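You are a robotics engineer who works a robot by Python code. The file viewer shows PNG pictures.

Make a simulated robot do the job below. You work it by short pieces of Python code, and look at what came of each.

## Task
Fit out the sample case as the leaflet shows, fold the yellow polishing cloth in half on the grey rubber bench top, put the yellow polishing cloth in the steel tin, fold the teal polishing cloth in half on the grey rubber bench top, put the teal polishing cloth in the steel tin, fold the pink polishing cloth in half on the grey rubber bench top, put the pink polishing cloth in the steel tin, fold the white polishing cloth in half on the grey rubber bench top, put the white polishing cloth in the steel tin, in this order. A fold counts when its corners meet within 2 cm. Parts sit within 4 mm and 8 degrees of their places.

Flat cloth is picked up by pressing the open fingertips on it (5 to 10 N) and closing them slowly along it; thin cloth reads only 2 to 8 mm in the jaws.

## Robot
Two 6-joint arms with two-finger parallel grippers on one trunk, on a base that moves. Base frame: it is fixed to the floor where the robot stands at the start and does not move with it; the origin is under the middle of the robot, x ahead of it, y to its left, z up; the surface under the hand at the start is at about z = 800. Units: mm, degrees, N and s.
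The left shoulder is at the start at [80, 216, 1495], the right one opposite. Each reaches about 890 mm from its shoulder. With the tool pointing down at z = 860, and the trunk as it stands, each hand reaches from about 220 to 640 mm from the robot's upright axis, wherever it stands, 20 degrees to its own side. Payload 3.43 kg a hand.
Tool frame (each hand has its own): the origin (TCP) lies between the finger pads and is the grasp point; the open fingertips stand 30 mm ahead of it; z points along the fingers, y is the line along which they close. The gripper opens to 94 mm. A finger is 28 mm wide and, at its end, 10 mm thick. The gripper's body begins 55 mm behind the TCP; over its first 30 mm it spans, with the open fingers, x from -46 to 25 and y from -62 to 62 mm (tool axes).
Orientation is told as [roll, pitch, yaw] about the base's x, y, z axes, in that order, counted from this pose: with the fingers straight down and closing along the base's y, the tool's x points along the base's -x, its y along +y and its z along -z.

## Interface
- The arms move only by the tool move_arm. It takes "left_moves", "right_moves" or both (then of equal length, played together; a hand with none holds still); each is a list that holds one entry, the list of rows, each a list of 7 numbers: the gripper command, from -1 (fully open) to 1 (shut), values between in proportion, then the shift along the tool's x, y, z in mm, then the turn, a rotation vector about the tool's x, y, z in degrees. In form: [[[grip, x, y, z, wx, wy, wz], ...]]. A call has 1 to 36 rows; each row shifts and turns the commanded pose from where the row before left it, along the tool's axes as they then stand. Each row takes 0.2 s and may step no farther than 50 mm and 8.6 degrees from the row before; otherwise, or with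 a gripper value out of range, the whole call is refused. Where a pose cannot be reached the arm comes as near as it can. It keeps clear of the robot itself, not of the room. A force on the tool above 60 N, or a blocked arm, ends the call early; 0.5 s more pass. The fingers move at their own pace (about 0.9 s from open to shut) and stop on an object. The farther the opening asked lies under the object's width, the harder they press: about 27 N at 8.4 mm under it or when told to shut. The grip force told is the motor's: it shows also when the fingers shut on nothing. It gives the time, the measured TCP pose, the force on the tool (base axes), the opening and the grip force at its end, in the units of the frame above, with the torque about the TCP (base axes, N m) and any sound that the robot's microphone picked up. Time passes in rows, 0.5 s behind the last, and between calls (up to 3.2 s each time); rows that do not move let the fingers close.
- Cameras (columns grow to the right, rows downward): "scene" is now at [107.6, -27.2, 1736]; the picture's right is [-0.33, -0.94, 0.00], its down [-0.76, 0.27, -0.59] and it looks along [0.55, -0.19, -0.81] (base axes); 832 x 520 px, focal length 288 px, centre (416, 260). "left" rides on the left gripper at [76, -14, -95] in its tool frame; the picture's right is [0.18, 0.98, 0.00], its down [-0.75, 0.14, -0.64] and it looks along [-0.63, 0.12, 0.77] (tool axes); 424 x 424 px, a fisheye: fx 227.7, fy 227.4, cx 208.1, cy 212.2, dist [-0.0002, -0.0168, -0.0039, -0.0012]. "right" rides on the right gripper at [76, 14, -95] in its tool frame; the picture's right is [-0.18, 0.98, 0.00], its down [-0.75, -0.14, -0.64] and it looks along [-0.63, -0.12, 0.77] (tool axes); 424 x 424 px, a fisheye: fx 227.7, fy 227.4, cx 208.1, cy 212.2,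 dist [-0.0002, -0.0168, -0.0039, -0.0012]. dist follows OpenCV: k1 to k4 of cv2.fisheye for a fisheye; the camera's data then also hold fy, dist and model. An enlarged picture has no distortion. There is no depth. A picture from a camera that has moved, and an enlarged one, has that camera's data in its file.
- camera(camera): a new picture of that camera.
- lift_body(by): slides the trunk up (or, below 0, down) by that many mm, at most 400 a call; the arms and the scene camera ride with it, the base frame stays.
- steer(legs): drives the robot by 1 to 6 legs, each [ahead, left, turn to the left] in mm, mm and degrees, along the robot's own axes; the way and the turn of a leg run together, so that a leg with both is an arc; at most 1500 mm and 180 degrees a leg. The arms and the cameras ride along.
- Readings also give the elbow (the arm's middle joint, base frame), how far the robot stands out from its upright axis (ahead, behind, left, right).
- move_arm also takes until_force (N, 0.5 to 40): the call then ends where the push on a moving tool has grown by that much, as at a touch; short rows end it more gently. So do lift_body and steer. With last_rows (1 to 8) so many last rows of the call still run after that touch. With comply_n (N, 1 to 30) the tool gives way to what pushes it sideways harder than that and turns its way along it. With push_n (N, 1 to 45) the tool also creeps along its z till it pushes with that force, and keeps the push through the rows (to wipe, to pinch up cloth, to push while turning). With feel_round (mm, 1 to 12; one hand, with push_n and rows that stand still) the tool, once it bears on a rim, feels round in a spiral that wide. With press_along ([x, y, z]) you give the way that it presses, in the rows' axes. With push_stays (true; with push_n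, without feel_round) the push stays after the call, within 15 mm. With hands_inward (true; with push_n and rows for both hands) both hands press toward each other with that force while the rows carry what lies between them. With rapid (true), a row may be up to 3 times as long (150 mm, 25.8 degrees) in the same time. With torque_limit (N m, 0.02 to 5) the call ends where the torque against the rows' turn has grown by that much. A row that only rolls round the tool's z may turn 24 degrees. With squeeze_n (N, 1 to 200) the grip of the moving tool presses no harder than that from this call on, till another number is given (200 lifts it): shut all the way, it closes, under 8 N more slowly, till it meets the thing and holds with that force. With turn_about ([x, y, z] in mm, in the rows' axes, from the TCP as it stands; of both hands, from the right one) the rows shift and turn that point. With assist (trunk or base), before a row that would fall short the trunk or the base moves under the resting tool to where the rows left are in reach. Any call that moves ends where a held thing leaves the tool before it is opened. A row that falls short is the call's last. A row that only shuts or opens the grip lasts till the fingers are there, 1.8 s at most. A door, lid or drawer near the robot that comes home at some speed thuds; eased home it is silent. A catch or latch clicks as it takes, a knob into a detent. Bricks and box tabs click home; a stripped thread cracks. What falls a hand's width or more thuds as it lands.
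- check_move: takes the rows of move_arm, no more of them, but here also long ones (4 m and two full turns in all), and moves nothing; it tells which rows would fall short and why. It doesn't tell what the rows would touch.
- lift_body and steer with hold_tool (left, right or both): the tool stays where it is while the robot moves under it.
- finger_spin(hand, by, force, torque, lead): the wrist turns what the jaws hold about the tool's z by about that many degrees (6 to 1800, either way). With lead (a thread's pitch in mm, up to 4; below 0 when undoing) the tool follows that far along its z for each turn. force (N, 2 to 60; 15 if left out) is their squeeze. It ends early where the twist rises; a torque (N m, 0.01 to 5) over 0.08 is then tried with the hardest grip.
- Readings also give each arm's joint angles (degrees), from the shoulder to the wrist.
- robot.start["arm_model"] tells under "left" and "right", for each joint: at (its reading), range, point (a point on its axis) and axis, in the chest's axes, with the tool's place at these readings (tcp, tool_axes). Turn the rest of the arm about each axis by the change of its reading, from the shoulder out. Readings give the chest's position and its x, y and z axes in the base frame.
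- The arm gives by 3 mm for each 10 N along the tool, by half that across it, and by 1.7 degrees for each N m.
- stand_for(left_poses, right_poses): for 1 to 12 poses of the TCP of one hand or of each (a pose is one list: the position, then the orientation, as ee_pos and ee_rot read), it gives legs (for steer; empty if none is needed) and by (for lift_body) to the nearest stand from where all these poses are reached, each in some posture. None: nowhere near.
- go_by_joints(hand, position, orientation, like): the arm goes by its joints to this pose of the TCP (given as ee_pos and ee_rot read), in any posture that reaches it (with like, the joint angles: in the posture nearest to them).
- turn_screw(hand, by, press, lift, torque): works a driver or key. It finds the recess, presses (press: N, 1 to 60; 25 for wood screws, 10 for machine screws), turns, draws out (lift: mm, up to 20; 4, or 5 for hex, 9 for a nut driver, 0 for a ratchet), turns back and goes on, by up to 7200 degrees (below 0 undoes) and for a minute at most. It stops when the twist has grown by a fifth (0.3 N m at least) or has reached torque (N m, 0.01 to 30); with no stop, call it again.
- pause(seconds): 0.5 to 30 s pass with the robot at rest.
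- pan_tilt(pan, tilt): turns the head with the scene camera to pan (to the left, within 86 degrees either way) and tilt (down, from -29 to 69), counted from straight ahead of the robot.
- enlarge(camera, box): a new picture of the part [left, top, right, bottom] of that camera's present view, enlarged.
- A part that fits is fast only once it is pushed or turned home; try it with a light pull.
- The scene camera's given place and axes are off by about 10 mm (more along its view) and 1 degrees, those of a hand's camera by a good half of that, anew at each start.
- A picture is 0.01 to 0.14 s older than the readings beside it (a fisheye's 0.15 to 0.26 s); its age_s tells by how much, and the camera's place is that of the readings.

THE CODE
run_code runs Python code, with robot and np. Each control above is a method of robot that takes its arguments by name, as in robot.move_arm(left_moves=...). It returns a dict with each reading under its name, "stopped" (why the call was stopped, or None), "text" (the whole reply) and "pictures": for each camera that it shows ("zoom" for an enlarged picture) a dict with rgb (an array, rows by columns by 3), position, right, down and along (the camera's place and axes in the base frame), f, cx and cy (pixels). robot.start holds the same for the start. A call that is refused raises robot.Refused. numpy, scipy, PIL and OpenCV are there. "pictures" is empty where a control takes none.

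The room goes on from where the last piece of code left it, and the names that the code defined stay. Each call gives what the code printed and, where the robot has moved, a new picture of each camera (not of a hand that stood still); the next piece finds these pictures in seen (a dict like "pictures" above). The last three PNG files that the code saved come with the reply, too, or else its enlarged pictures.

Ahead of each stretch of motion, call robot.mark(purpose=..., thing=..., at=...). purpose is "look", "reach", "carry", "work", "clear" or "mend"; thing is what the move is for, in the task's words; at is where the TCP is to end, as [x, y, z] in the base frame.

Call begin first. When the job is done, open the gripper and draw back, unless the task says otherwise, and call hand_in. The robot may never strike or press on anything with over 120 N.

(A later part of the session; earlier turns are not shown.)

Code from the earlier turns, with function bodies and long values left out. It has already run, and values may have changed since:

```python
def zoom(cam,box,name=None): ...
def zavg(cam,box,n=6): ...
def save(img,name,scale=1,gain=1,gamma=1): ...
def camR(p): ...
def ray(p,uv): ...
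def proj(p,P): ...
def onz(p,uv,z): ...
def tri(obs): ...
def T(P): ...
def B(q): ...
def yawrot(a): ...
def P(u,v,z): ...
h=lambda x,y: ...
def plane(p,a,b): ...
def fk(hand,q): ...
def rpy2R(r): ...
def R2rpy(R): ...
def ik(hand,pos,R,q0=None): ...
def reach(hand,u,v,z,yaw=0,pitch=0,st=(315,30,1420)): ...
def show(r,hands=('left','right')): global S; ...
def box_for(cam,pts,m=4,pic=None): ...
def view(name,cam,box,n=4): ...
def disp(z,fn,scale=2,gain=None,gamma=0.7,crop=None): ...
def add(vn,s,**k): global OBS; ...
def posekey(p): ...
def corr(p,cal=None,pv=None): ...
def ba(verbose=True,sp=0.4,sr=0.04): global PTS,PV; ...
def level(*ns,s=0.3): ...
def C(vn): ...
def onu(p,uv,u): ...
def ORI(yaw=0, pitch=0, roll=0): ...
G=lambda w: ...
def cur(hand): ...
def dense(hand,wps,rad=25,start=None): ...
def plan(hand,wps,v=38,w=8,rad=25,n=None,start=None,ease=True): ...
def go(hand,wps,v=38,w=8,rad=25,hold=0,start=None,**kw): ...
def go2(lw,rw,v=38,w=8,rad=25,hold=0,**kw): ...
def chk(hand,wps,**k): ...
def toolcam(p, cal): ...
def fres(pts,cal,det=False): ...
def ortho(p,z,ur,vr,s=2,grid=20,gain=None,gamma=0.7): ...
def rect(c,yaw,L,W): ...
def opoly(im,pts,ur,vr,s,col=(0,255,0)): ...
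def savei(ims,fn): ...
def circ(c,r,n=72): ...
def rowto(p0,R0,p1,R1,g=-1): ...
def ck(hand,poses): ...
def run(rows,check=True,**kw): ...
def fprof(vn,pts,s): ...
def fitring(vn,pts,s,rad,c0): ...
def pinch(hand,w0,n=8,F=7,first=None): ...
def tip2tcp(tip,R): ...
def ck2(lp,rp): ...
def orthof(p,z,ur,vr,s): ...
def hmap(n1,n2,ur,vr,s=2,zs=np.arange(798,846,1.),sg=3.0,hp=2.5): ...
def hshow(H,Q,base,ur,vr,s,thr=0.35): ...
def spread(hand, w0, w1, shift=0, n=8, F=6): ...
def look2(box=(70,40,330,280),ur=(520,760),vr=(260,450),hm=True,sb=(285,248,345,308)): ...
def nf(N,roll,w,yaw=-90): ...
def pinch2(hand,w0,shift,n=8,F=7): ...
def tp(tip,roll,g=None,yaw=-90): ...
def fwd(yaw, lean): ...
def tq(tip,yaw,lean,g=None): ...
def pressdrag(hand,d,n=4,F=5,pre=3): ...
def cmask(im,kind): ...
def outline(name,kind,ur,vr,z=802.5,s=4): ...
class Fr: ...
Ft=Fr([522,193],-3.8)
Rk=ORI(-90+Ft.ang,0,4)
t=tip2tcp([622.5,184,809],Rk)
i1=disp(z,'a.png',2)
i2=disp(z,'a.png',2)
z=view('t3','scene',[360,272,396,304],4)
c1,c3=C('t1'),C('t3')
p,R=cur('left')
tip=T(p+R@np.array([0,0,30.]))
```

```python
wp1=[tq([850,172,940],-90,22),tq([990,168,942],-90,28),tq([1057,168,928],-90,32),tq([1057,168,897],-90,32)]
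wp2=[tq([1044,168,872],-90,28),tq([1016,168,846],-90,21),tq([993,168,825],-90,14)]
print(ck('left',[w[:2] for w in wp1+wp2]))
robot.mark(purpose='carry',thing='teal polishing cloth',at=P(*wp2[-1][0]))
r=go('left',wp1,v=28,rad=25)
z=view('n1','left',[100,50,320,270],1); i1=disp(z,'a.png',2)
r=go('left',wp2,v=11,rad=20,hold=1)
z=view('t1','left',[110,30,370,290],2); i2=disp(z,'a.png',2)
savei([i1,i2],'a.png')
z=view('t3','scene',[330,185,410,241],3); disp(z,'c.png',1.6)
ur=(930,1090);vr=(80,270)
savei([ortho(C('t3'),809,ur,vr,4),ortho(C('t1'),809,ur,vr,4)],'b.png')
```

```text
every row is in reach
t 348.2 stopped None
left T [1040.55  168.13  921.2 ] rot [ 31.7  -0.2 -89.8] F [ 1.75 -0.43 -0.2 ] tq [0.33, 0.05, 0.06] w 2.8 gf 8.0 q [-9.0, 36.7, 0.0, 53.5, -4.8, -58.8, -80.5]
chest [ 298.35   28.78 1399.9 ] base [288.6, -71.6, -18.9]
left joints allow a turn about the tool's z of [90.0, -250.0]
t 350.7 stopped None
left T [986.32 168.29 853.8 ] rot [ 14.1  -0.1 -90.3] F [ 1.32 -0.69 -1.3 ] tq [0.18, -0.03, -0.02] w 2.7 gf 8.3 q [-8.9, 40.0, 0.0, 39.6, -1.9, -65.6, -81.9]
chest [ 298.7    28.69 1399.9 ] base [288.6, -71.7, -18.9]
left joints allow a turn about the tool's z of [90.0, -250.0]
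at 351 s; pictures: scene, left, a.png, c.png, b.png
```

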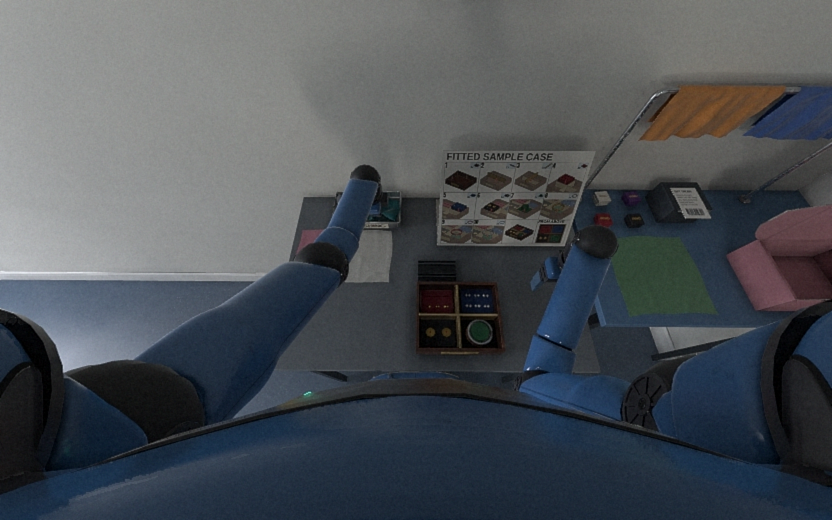

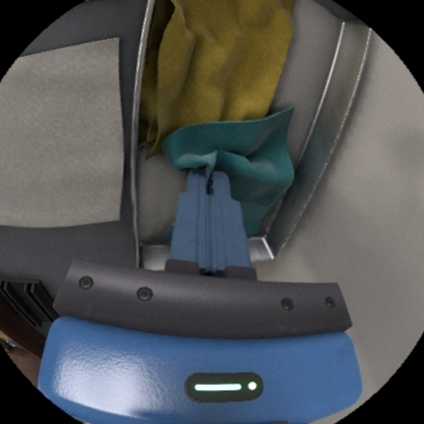

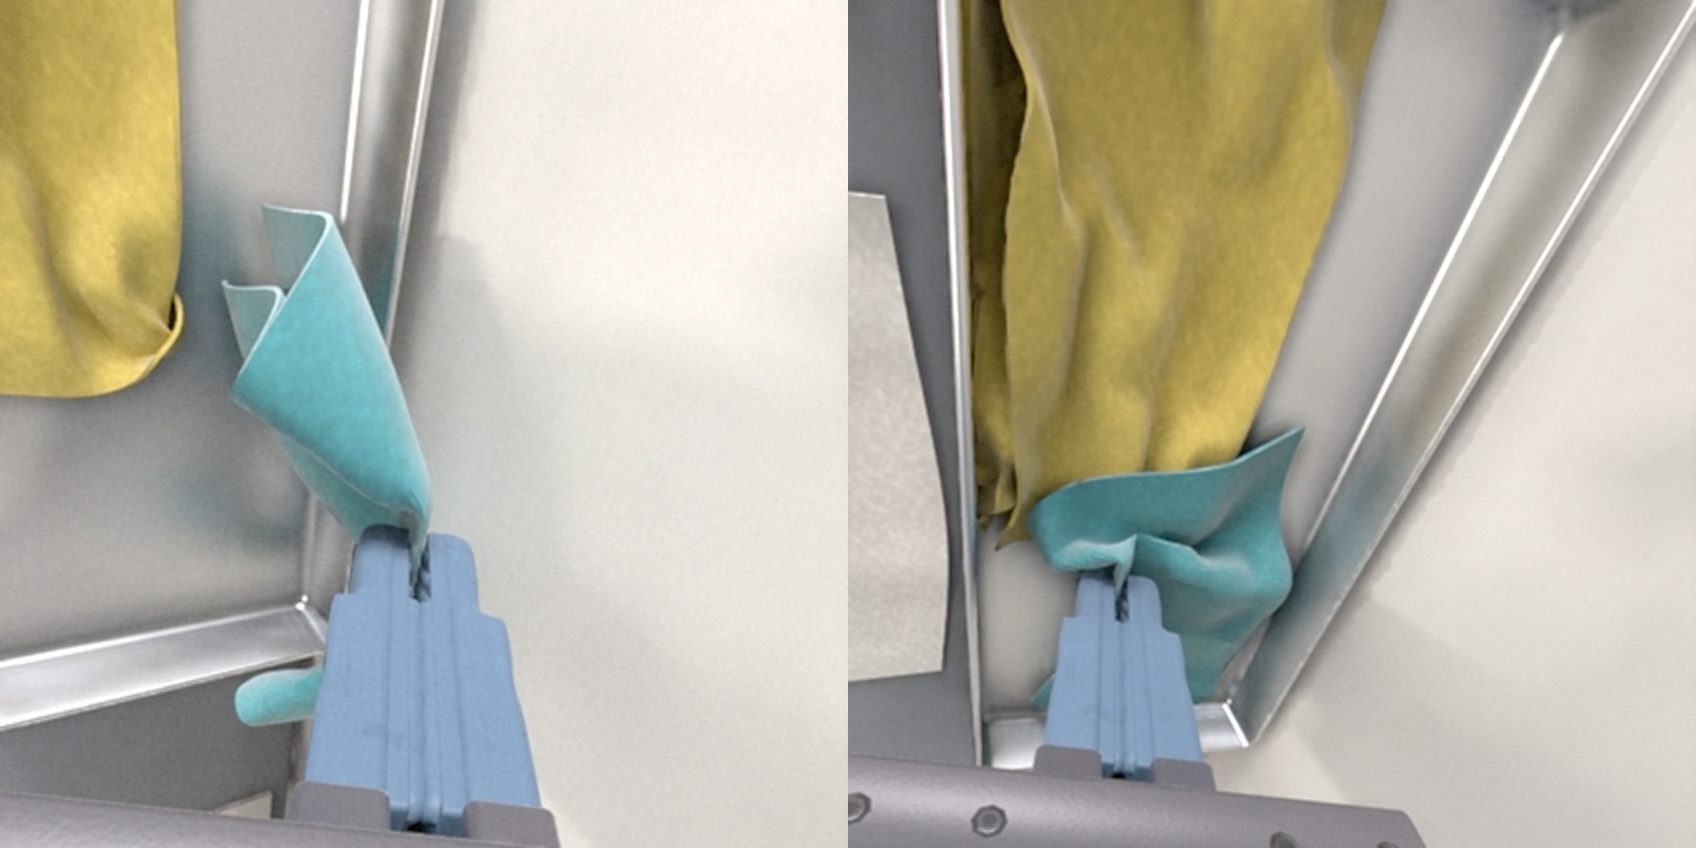

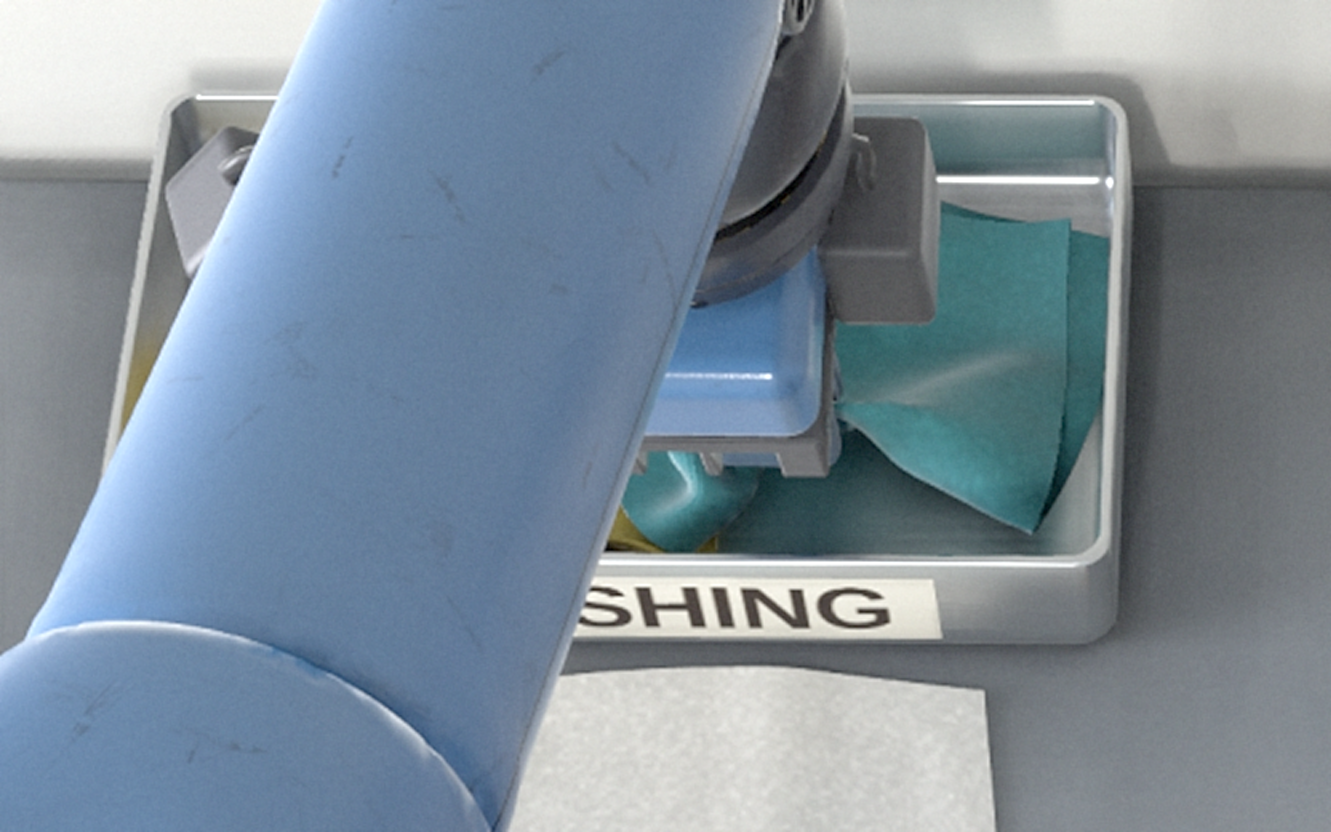

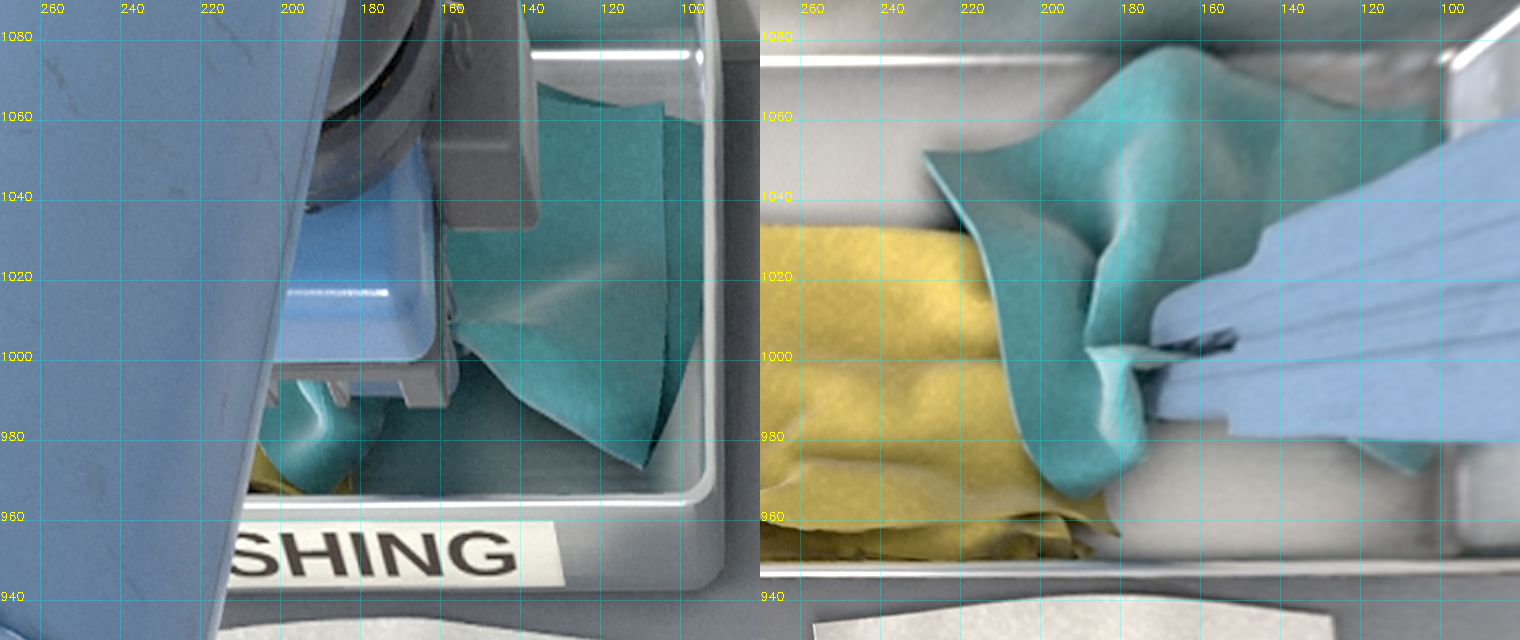

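```python
wp=[tq([1005,170,848],-90,16),tq([1012,188,866],-90,18)]
robot.mark(purpose='mend',thing='teal polishing cloth',at=P(*wp[-1][0]))
r=go('left',wp,v=11,rad=15,hold=2)
z=view('t1','left',[120,50,340,270],2); i2=disp(z,'a.png',2)
z=view('t3','scene',[330,185,410,241],3); disp(z,'c.png',1.6)
savei([ortho(C('t3'),809,ur,vr,4),ortho(C('t1'),809,ur,vr,4)],'b.png')
```

```text
t 352.4 stopped None
left T [1002.37  187.65  894.4 ] rot [ 17.7   0.  -89.9] F [ 2.4  -1.04 -0.9 ] tq [0.25, -0.04, 0.02] w 2.7 gf 7.9 q [-7.0, 38.0, 0.0, 50.1, -1.9, -70.5, -83.6]
chest [ 298.7    28.69 1399.9 ] base [288.6, -71.7, -18.9]
left_mean force [2.07, -1.84, -0.91]
right_mean force [-1.27, -1.62, -0.87]
left joints allow a turn about the tool's z of [80.0, -250.0]
at 352 s; pictures: scene, left, a.png, c.png, b.png
```

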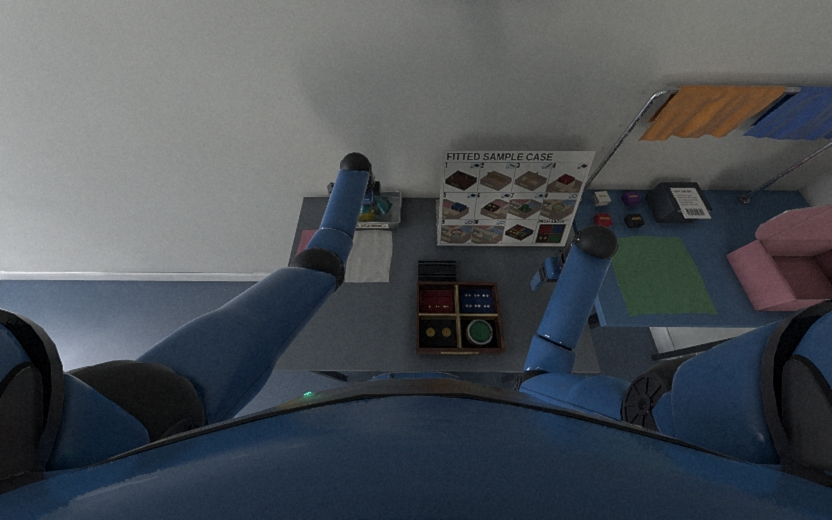

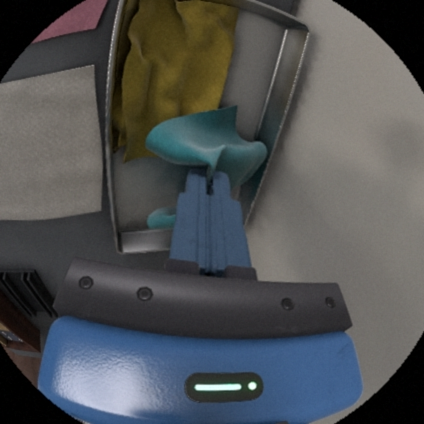

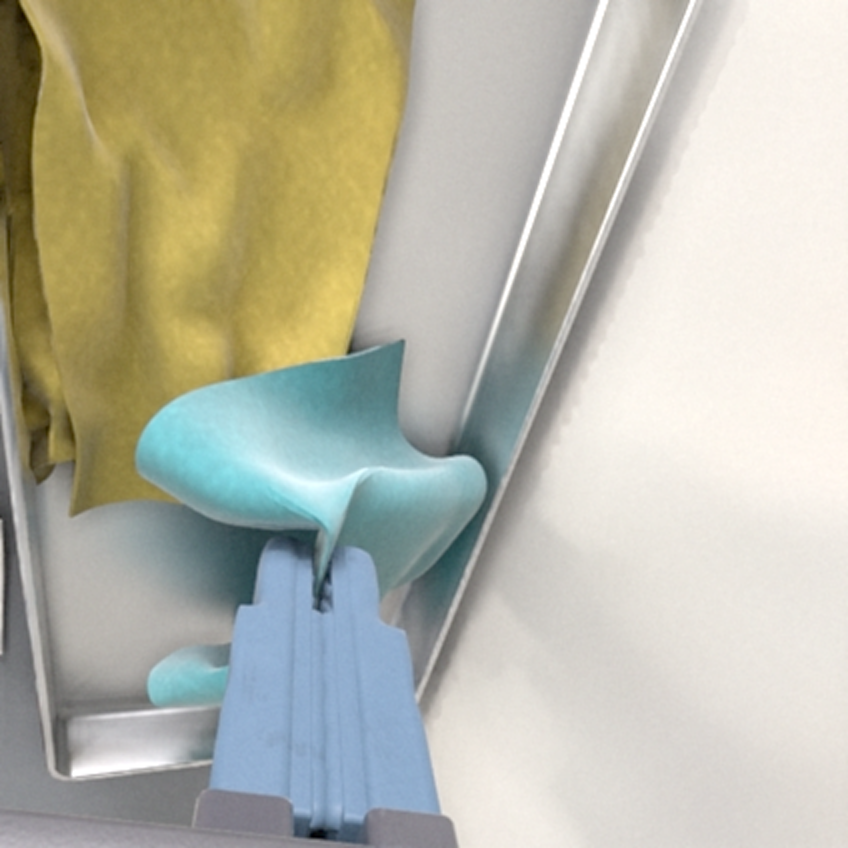

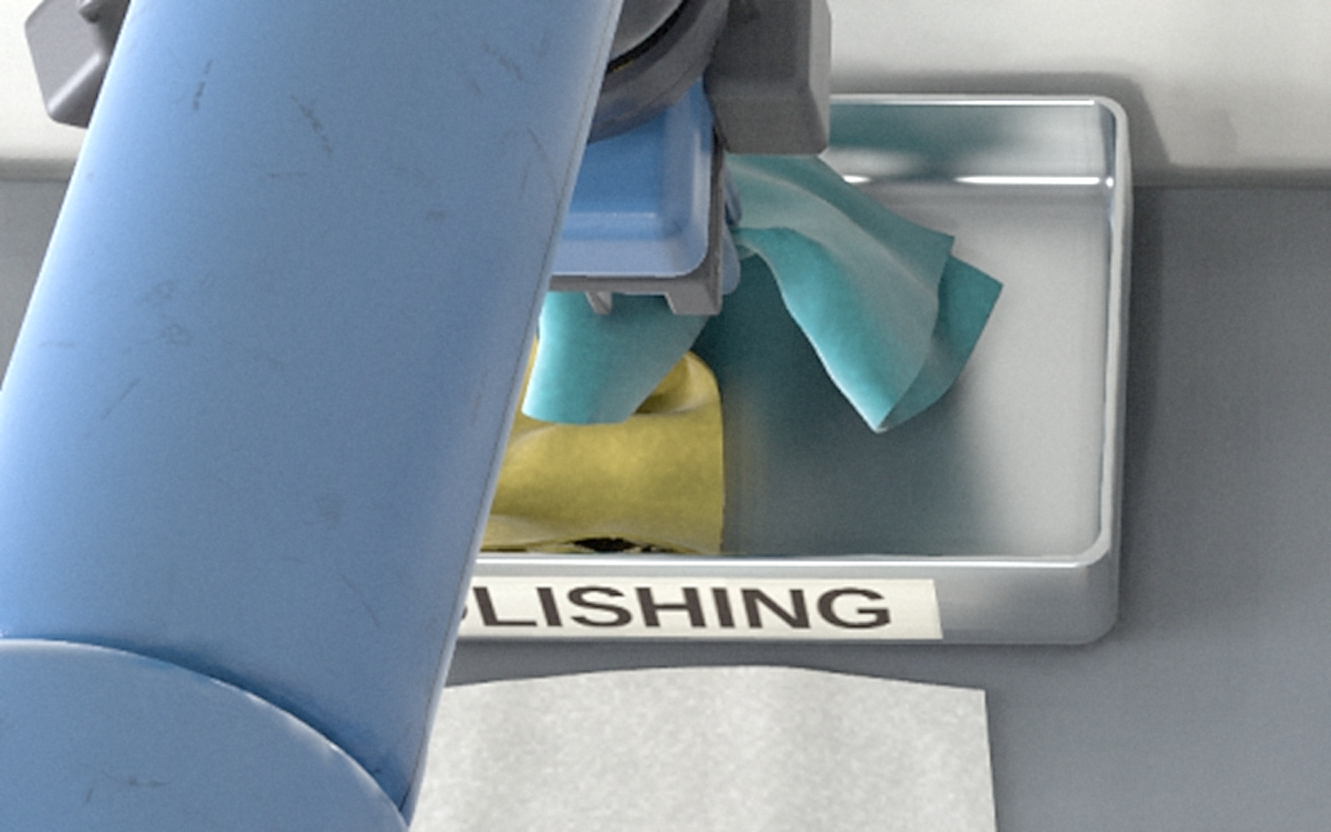

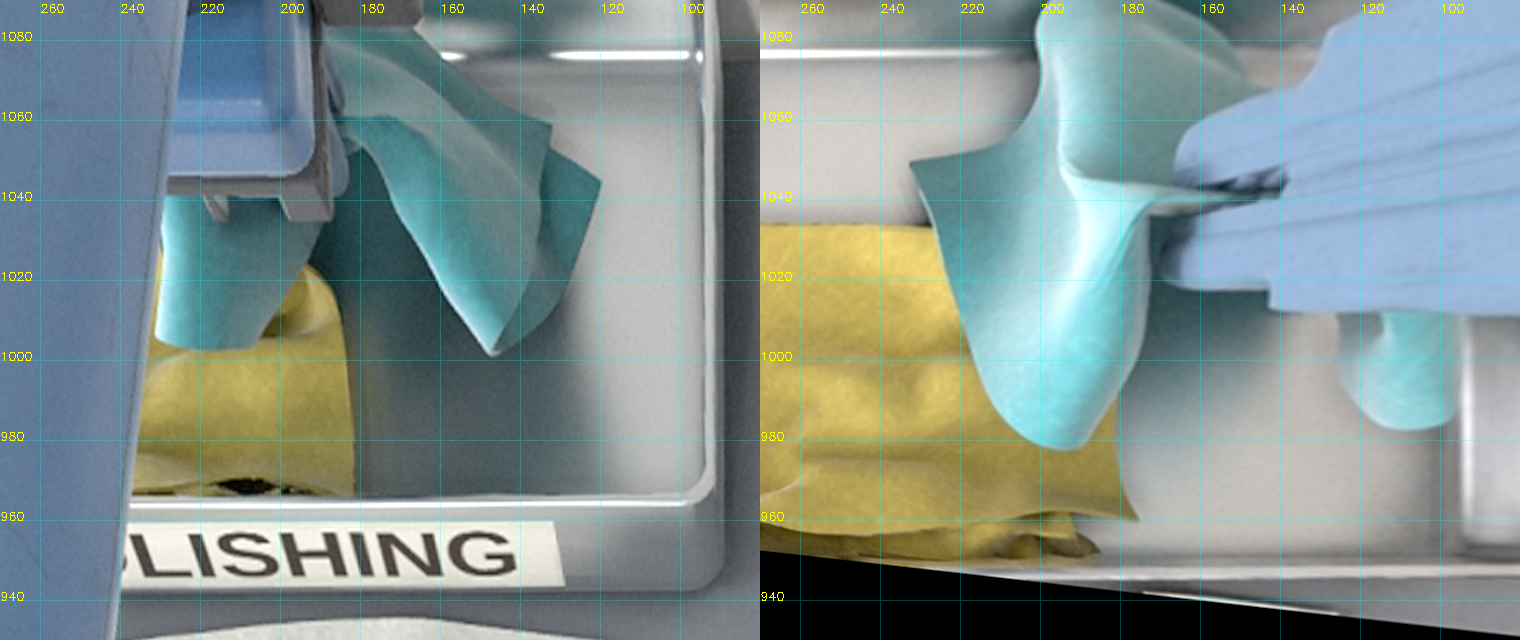

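```python
wp=[tq([1012,182,905],-90,20),tq([1000,175,938],-80,20),tq([950,168,938],0,16),tq([895,165,930],75,9),tq([893,165,902],90,4)]
robot.mark(purpose='mend',thing='teal polishing cloth',at=P(*wp[-1][0]))
r=go('left',wp,v=18,w=8.4,rad=15,hold=3)
z=view('t1','left',[110,50,330,270],2); i1=disp(z,'a.png',2)
z=view('t3','scene',[330,190,410,256],3); disp(z,'c.png',1.6)
```

```text
t 358.3 stopped None
left T [890.72 164.89 930.9 ] rot [-4.3 -0.1 90.1] F [ 0.48  1.03 -0.2 ] tq [-0.16, 0.05, 0.03] w 2.6 gf 8.0 q [-10.4, 25.9, 0.0, 79.0, -0.8, -100.6, 99.1]
chest [ 298.57   28.75 1399.9 ] base [288.6, -71.6, -18.9]
left_mean force [0.8, 0.32, -0.32]
right_mean force [-1.28, -1.61, -0.83]
left joints allow a turn about the tool's z of [270.0, -70.0]
at 358 s; pictures: scene, left, a.png, c.png
```

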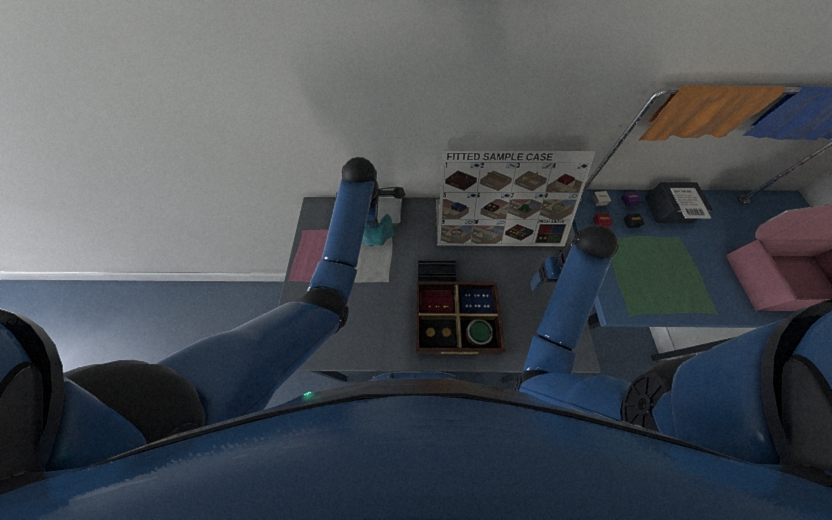

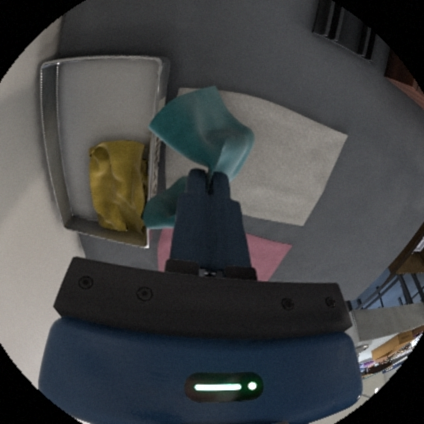

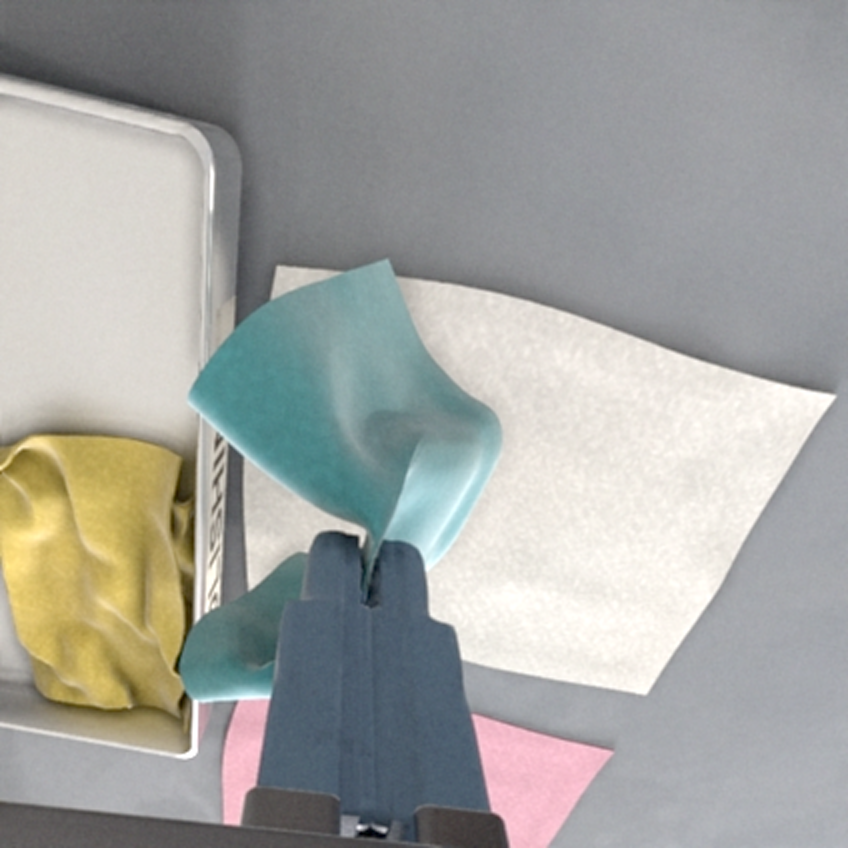

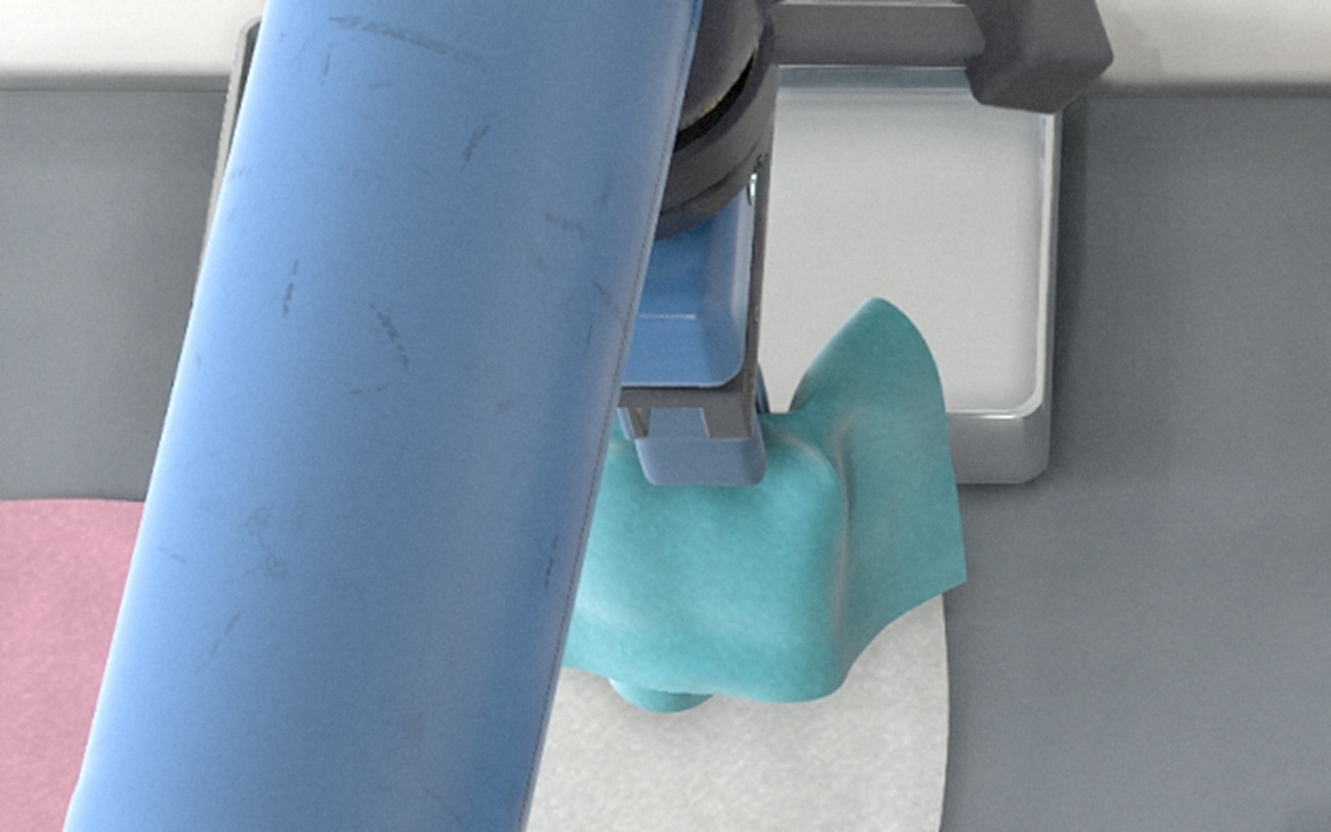

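```python
wp=[tq([945,165,895],90,9),tq([975,165,884],90,14),tq([993,165,864],90,17)]
robot.mark(purpose='mend',thing='teal polishing cloth',at=P(*wp[-1][0]))
r=go('left',wp,v=12,rad=15,hold=1)
z=view('t1','left',[110,50,350,290],2); i1=disp(z,'a.png',2)
z=view('t3','scene',[330,185,410,241],3); disp(z,'c.png',1.6)
```

```text
t 360.7 stopped None
left T [984.01 165.   892.5 ] rot [-16.9  -0.1  89.8] F [ 0.04  1.93 -0.6 ] tq [-0.19, 0.09, -0.1] w 2.6 gf 7.9 q [-9.5, 35.0, 0.0, 55.3, -2.6, -73.6, 98.6]
chest [ 298.67   28.79 1399.9 ] base [288.6, -71.7, -18.9]
left joints allow a turn about the tool's z of [270.0, -70.0]
at 361 s; pictures: scene, left, a.png, c.png
```

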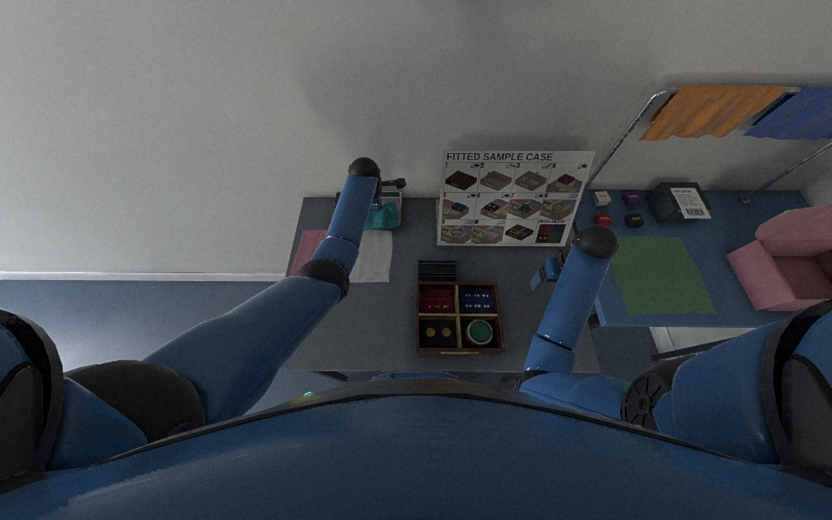

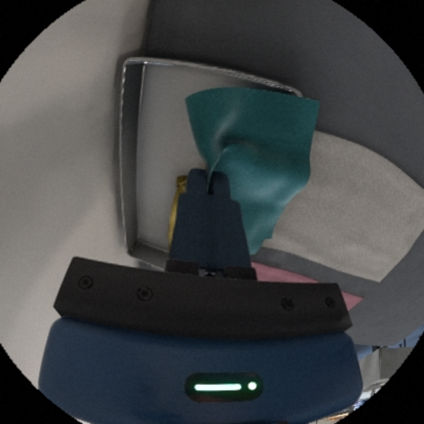

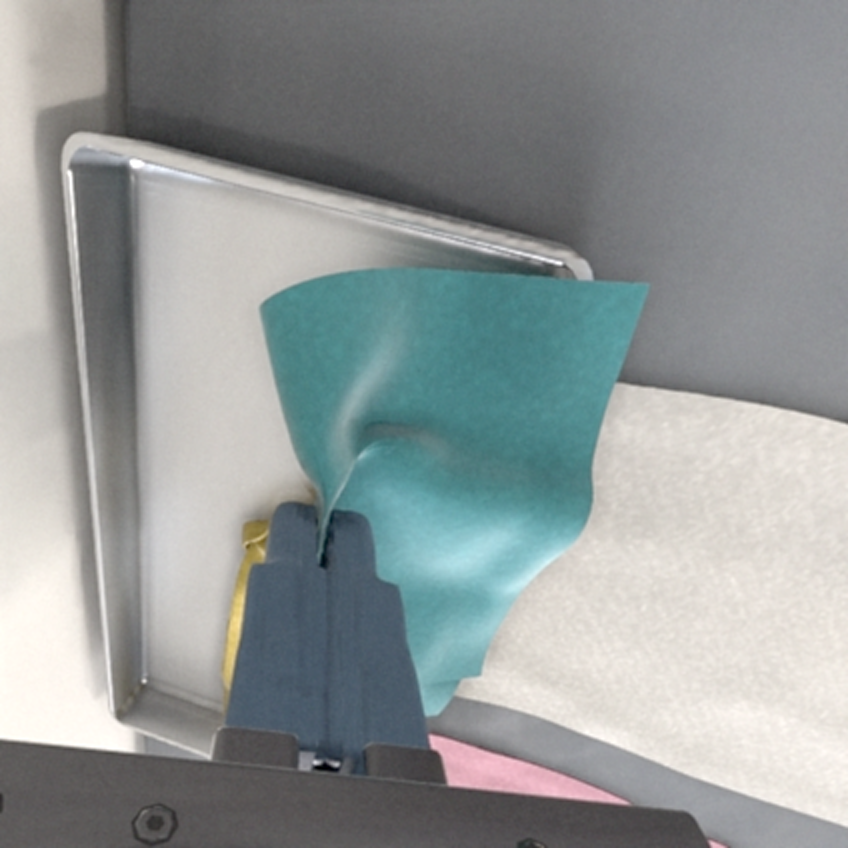

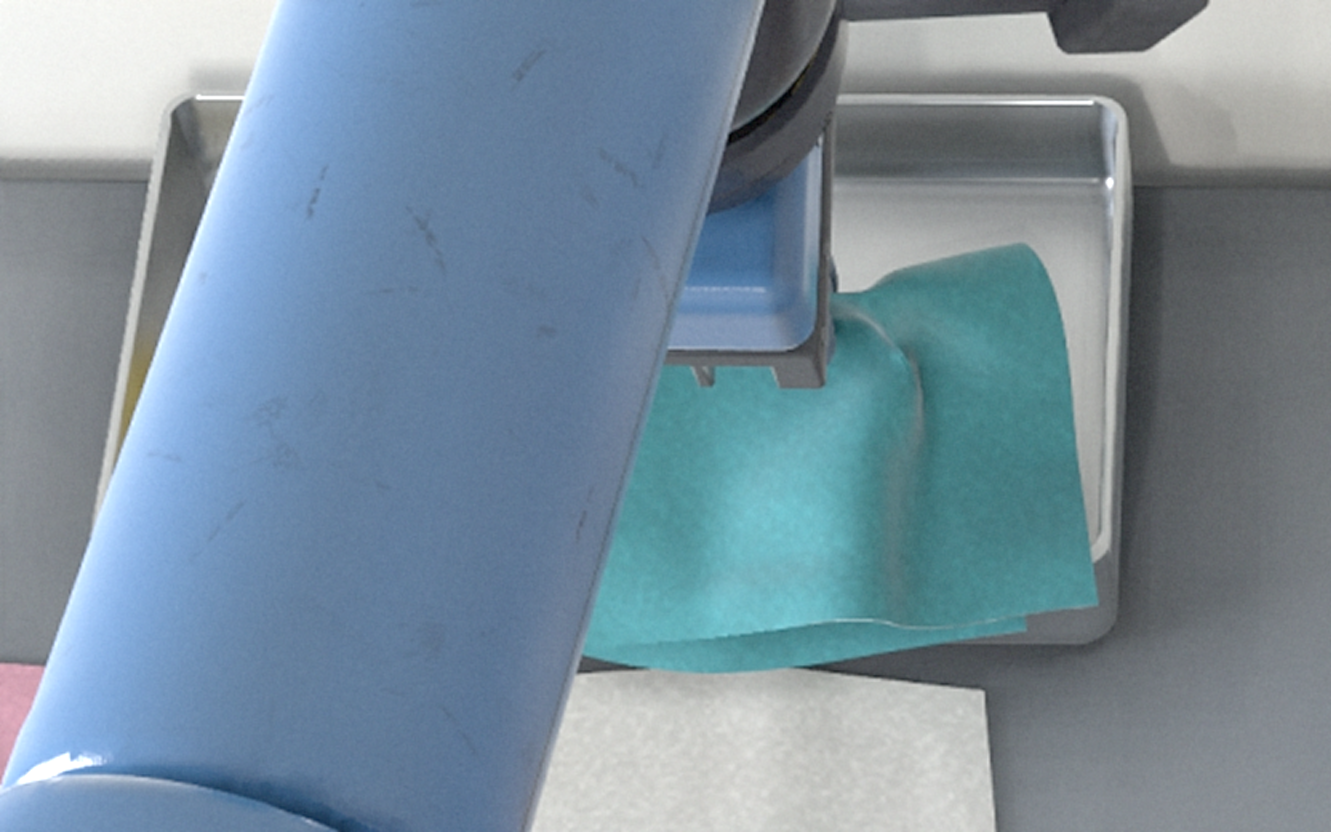

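```python
wp=[tq([1008,168,848],90,20),tq([1026,169,834],90,22),tq([1033,169,822],90,23)]
robot.mark(purpose='carry',thing='teal polishing cloth',at=P(*wp[-1][0]))
r=go('left',wp,v=9,rad=12,hold=2)
z=view('t1','left',[130,50,390,310],2); i1=disp(z,'a.png',2)
z=view('t3','scene',[330,185,410,241],3); disp(z,'c.png',1.6)
savei([ortho(C('t3'),811,ur,vr,4),ortho(C('t1'),811,ur,vr,4)],'b.png')
```

```text
t 362.7 stopped None
left T [1021.07  169.02  850.4 ] rot [-23.    0.1  90.2] F [ 0.86 -1.49  0.7 ] tq [0.36, 0.04, -0.04] w 2.6 gf 7.8 q [-8.9, 43.8, 0.0, 29.8, -3.9, -50.9, 99.8]
chest [ 298.44   28.81 1399.9 ] base [288.6, -71.7, -18.9]
left_mean force [0.45, -1.79, 0.72]
right_mean force [-1.24, -1.66, -0.84]
left joints allow a turn about the tool's z of [270.0, -70.0]
at 363 s; pictures: scene, left, a.png, c.png, b.png
```

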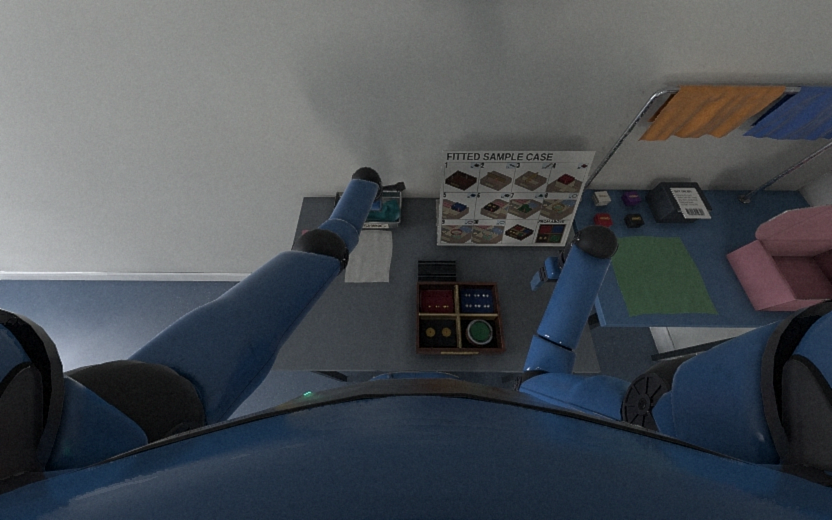

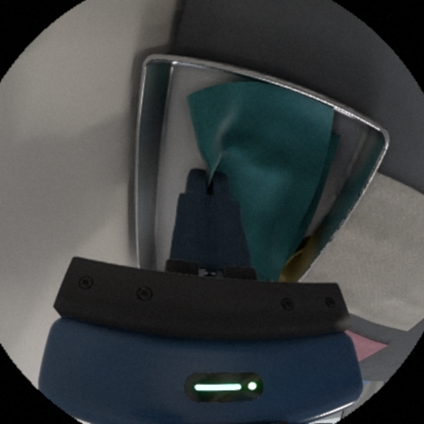

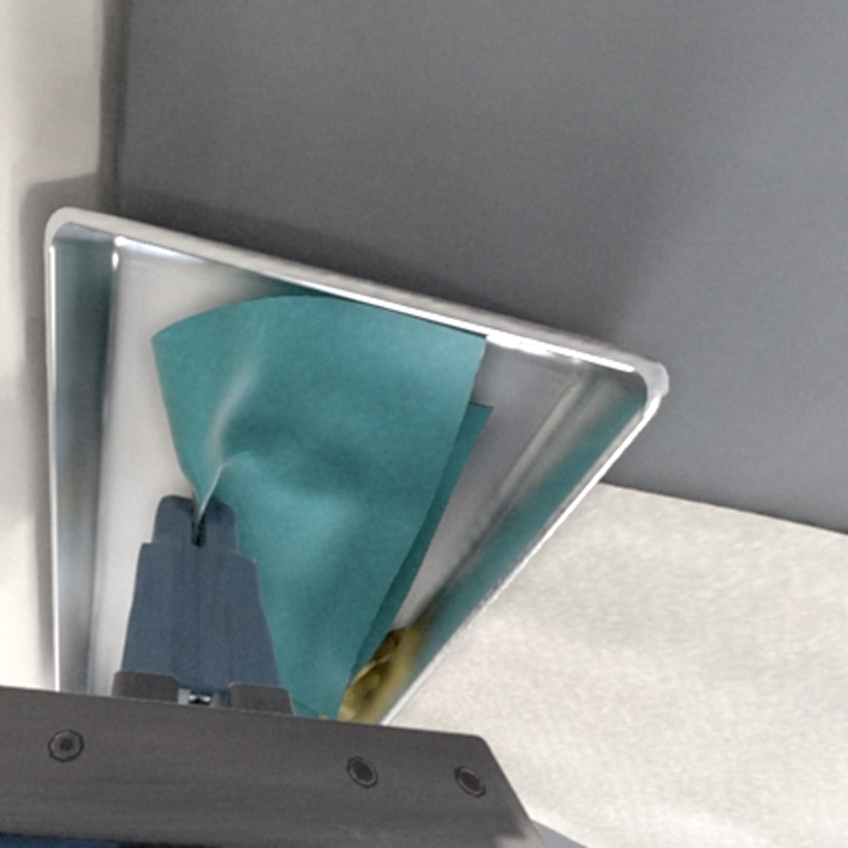

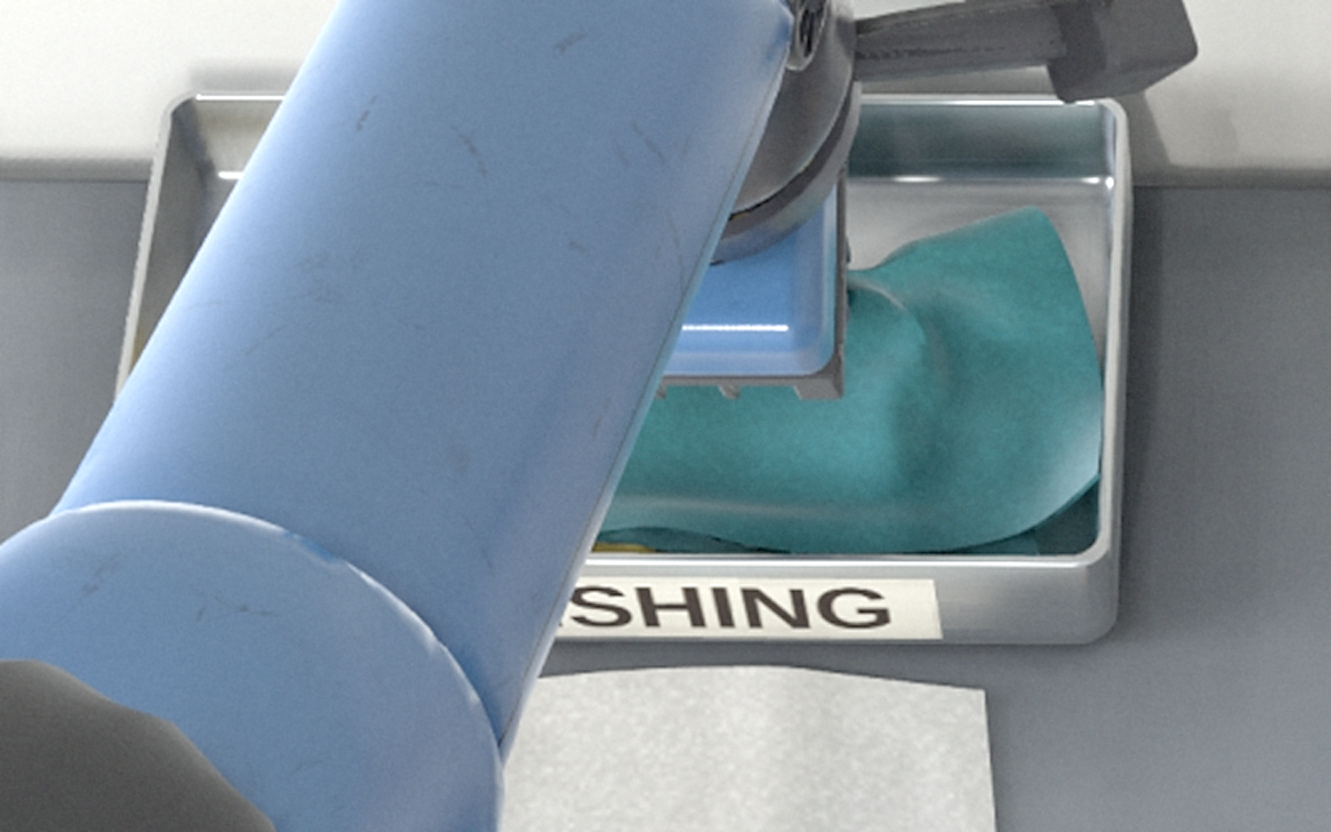

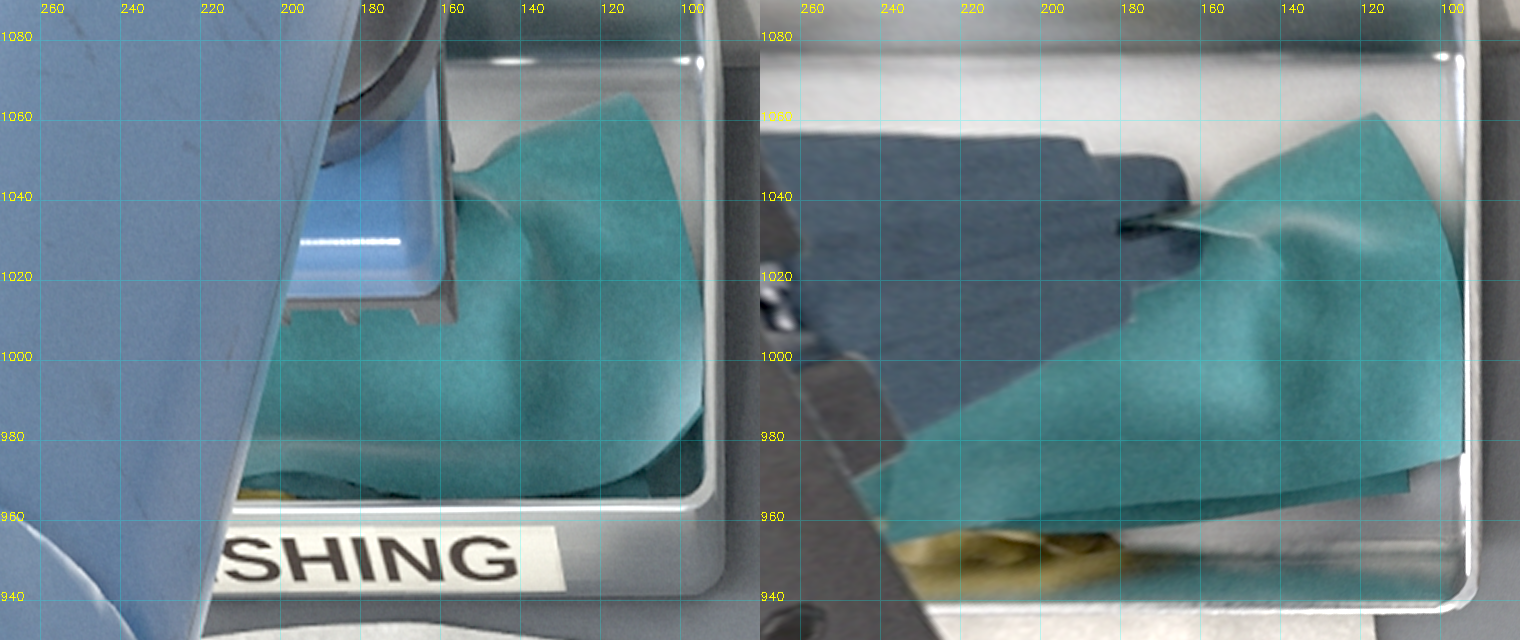

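```python
wp=[tq([1034,175,829],90,23),tq([1035,183,826],90,23),tq([1034,181,821],90,23)]
robot.mark(purpose='carry',thing='teal polishing cloth',at=P(*wp[-1][0]))
r=go('left',wp,v=6,rad=5,hold=1)
z=view('n1','left',[130,50,390,310],1); i1=disp(z,'a.png',2)
robot.mark(purpose='clear',thing='teal polishing cloth',at=P(985,195,900))
rows=plan('left',[tq([1034,181,824],90,22,G(24))],v=10)+[[G(24),0,0,0,0,0,0]]*2
r=run({'left':rows})
r=go('left',[tq([1030,181,850],90,21,G(28)),tq([1008,196,878],90,17,G(50))],v=18,rad=15,hold=2)
z=view('t1','left',[120,30,350,260],3); i2=disp(z,'a.png',2); savei([i1,i2],'a.png')
z=view('t3','scene',[330,185,410,241],3); disp(z,'c.png',1.6)
savei([ortho(C('t3'),811,ur,vr,4),ortho(C('t1'),811,ur,vr,4)],'b.png')
```

```text
t 364.1 stopped None
left T [1023.03  180.59  848.6 ] rot [-23.    0.1  90.2] F [-0.25 -0.2  -0.3 ] tq [0.03, -0.11, -0.01] w 2.6 gf 7.8 q [-7.7, 44.3, 0.0, 28.5, -3.3, -49.9, 98.4]
chest [ 298.61   28.66 1399.9 ] base [288.6, -71.7, -18.9]
left joints allow a turn about the tool's z of [270.0, -70.0]
t 365.2 stopped None
left T [1022.19  181.45  851.1 ] rot [-22.1   0.1  89.7] F [ 0.85 -0.86 -0.8 ] tq [0.07, -0.06, -0.04] w 23.6 gf 0.0 q [-7.5, 44.6, 0.0, 28.8, -2.8, -51.4, 97.4]
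chest [ 298.67   28.79 1399.9 ] base [288.6, -71.7, -18.9]
left_mean force [0.44, -1.07, -0.75]
right_mean force [-1.24, -1.62, -0.84]
left joints allow a turn about the tool's z of [270.0, -70.0]
t 366.7 stopped None
left T [998.99 195.78 906.8 ] rot [-17.   -0.2  90.1] F [ 0.66  0.24 -0.4 ] tq [-0.12, -0.08, 0.0] w 49.7 gf 0.1 q [-6.3, 37.2, 0.0, 53.9, -1.8, -74.1, 95.5]
chest [ 298.61   28.66 1399.9 ] base [288.6, -71.7, -18.9]
left_mean force [0.72, 0.09, -0.19]
right_mean force [-1.27, -1.63, -0.85]
left joints allow a turn about the tool's z of [260.0, -70.0]
at 367 s; pictures: scene, left, a.png, c.png, b.png
```

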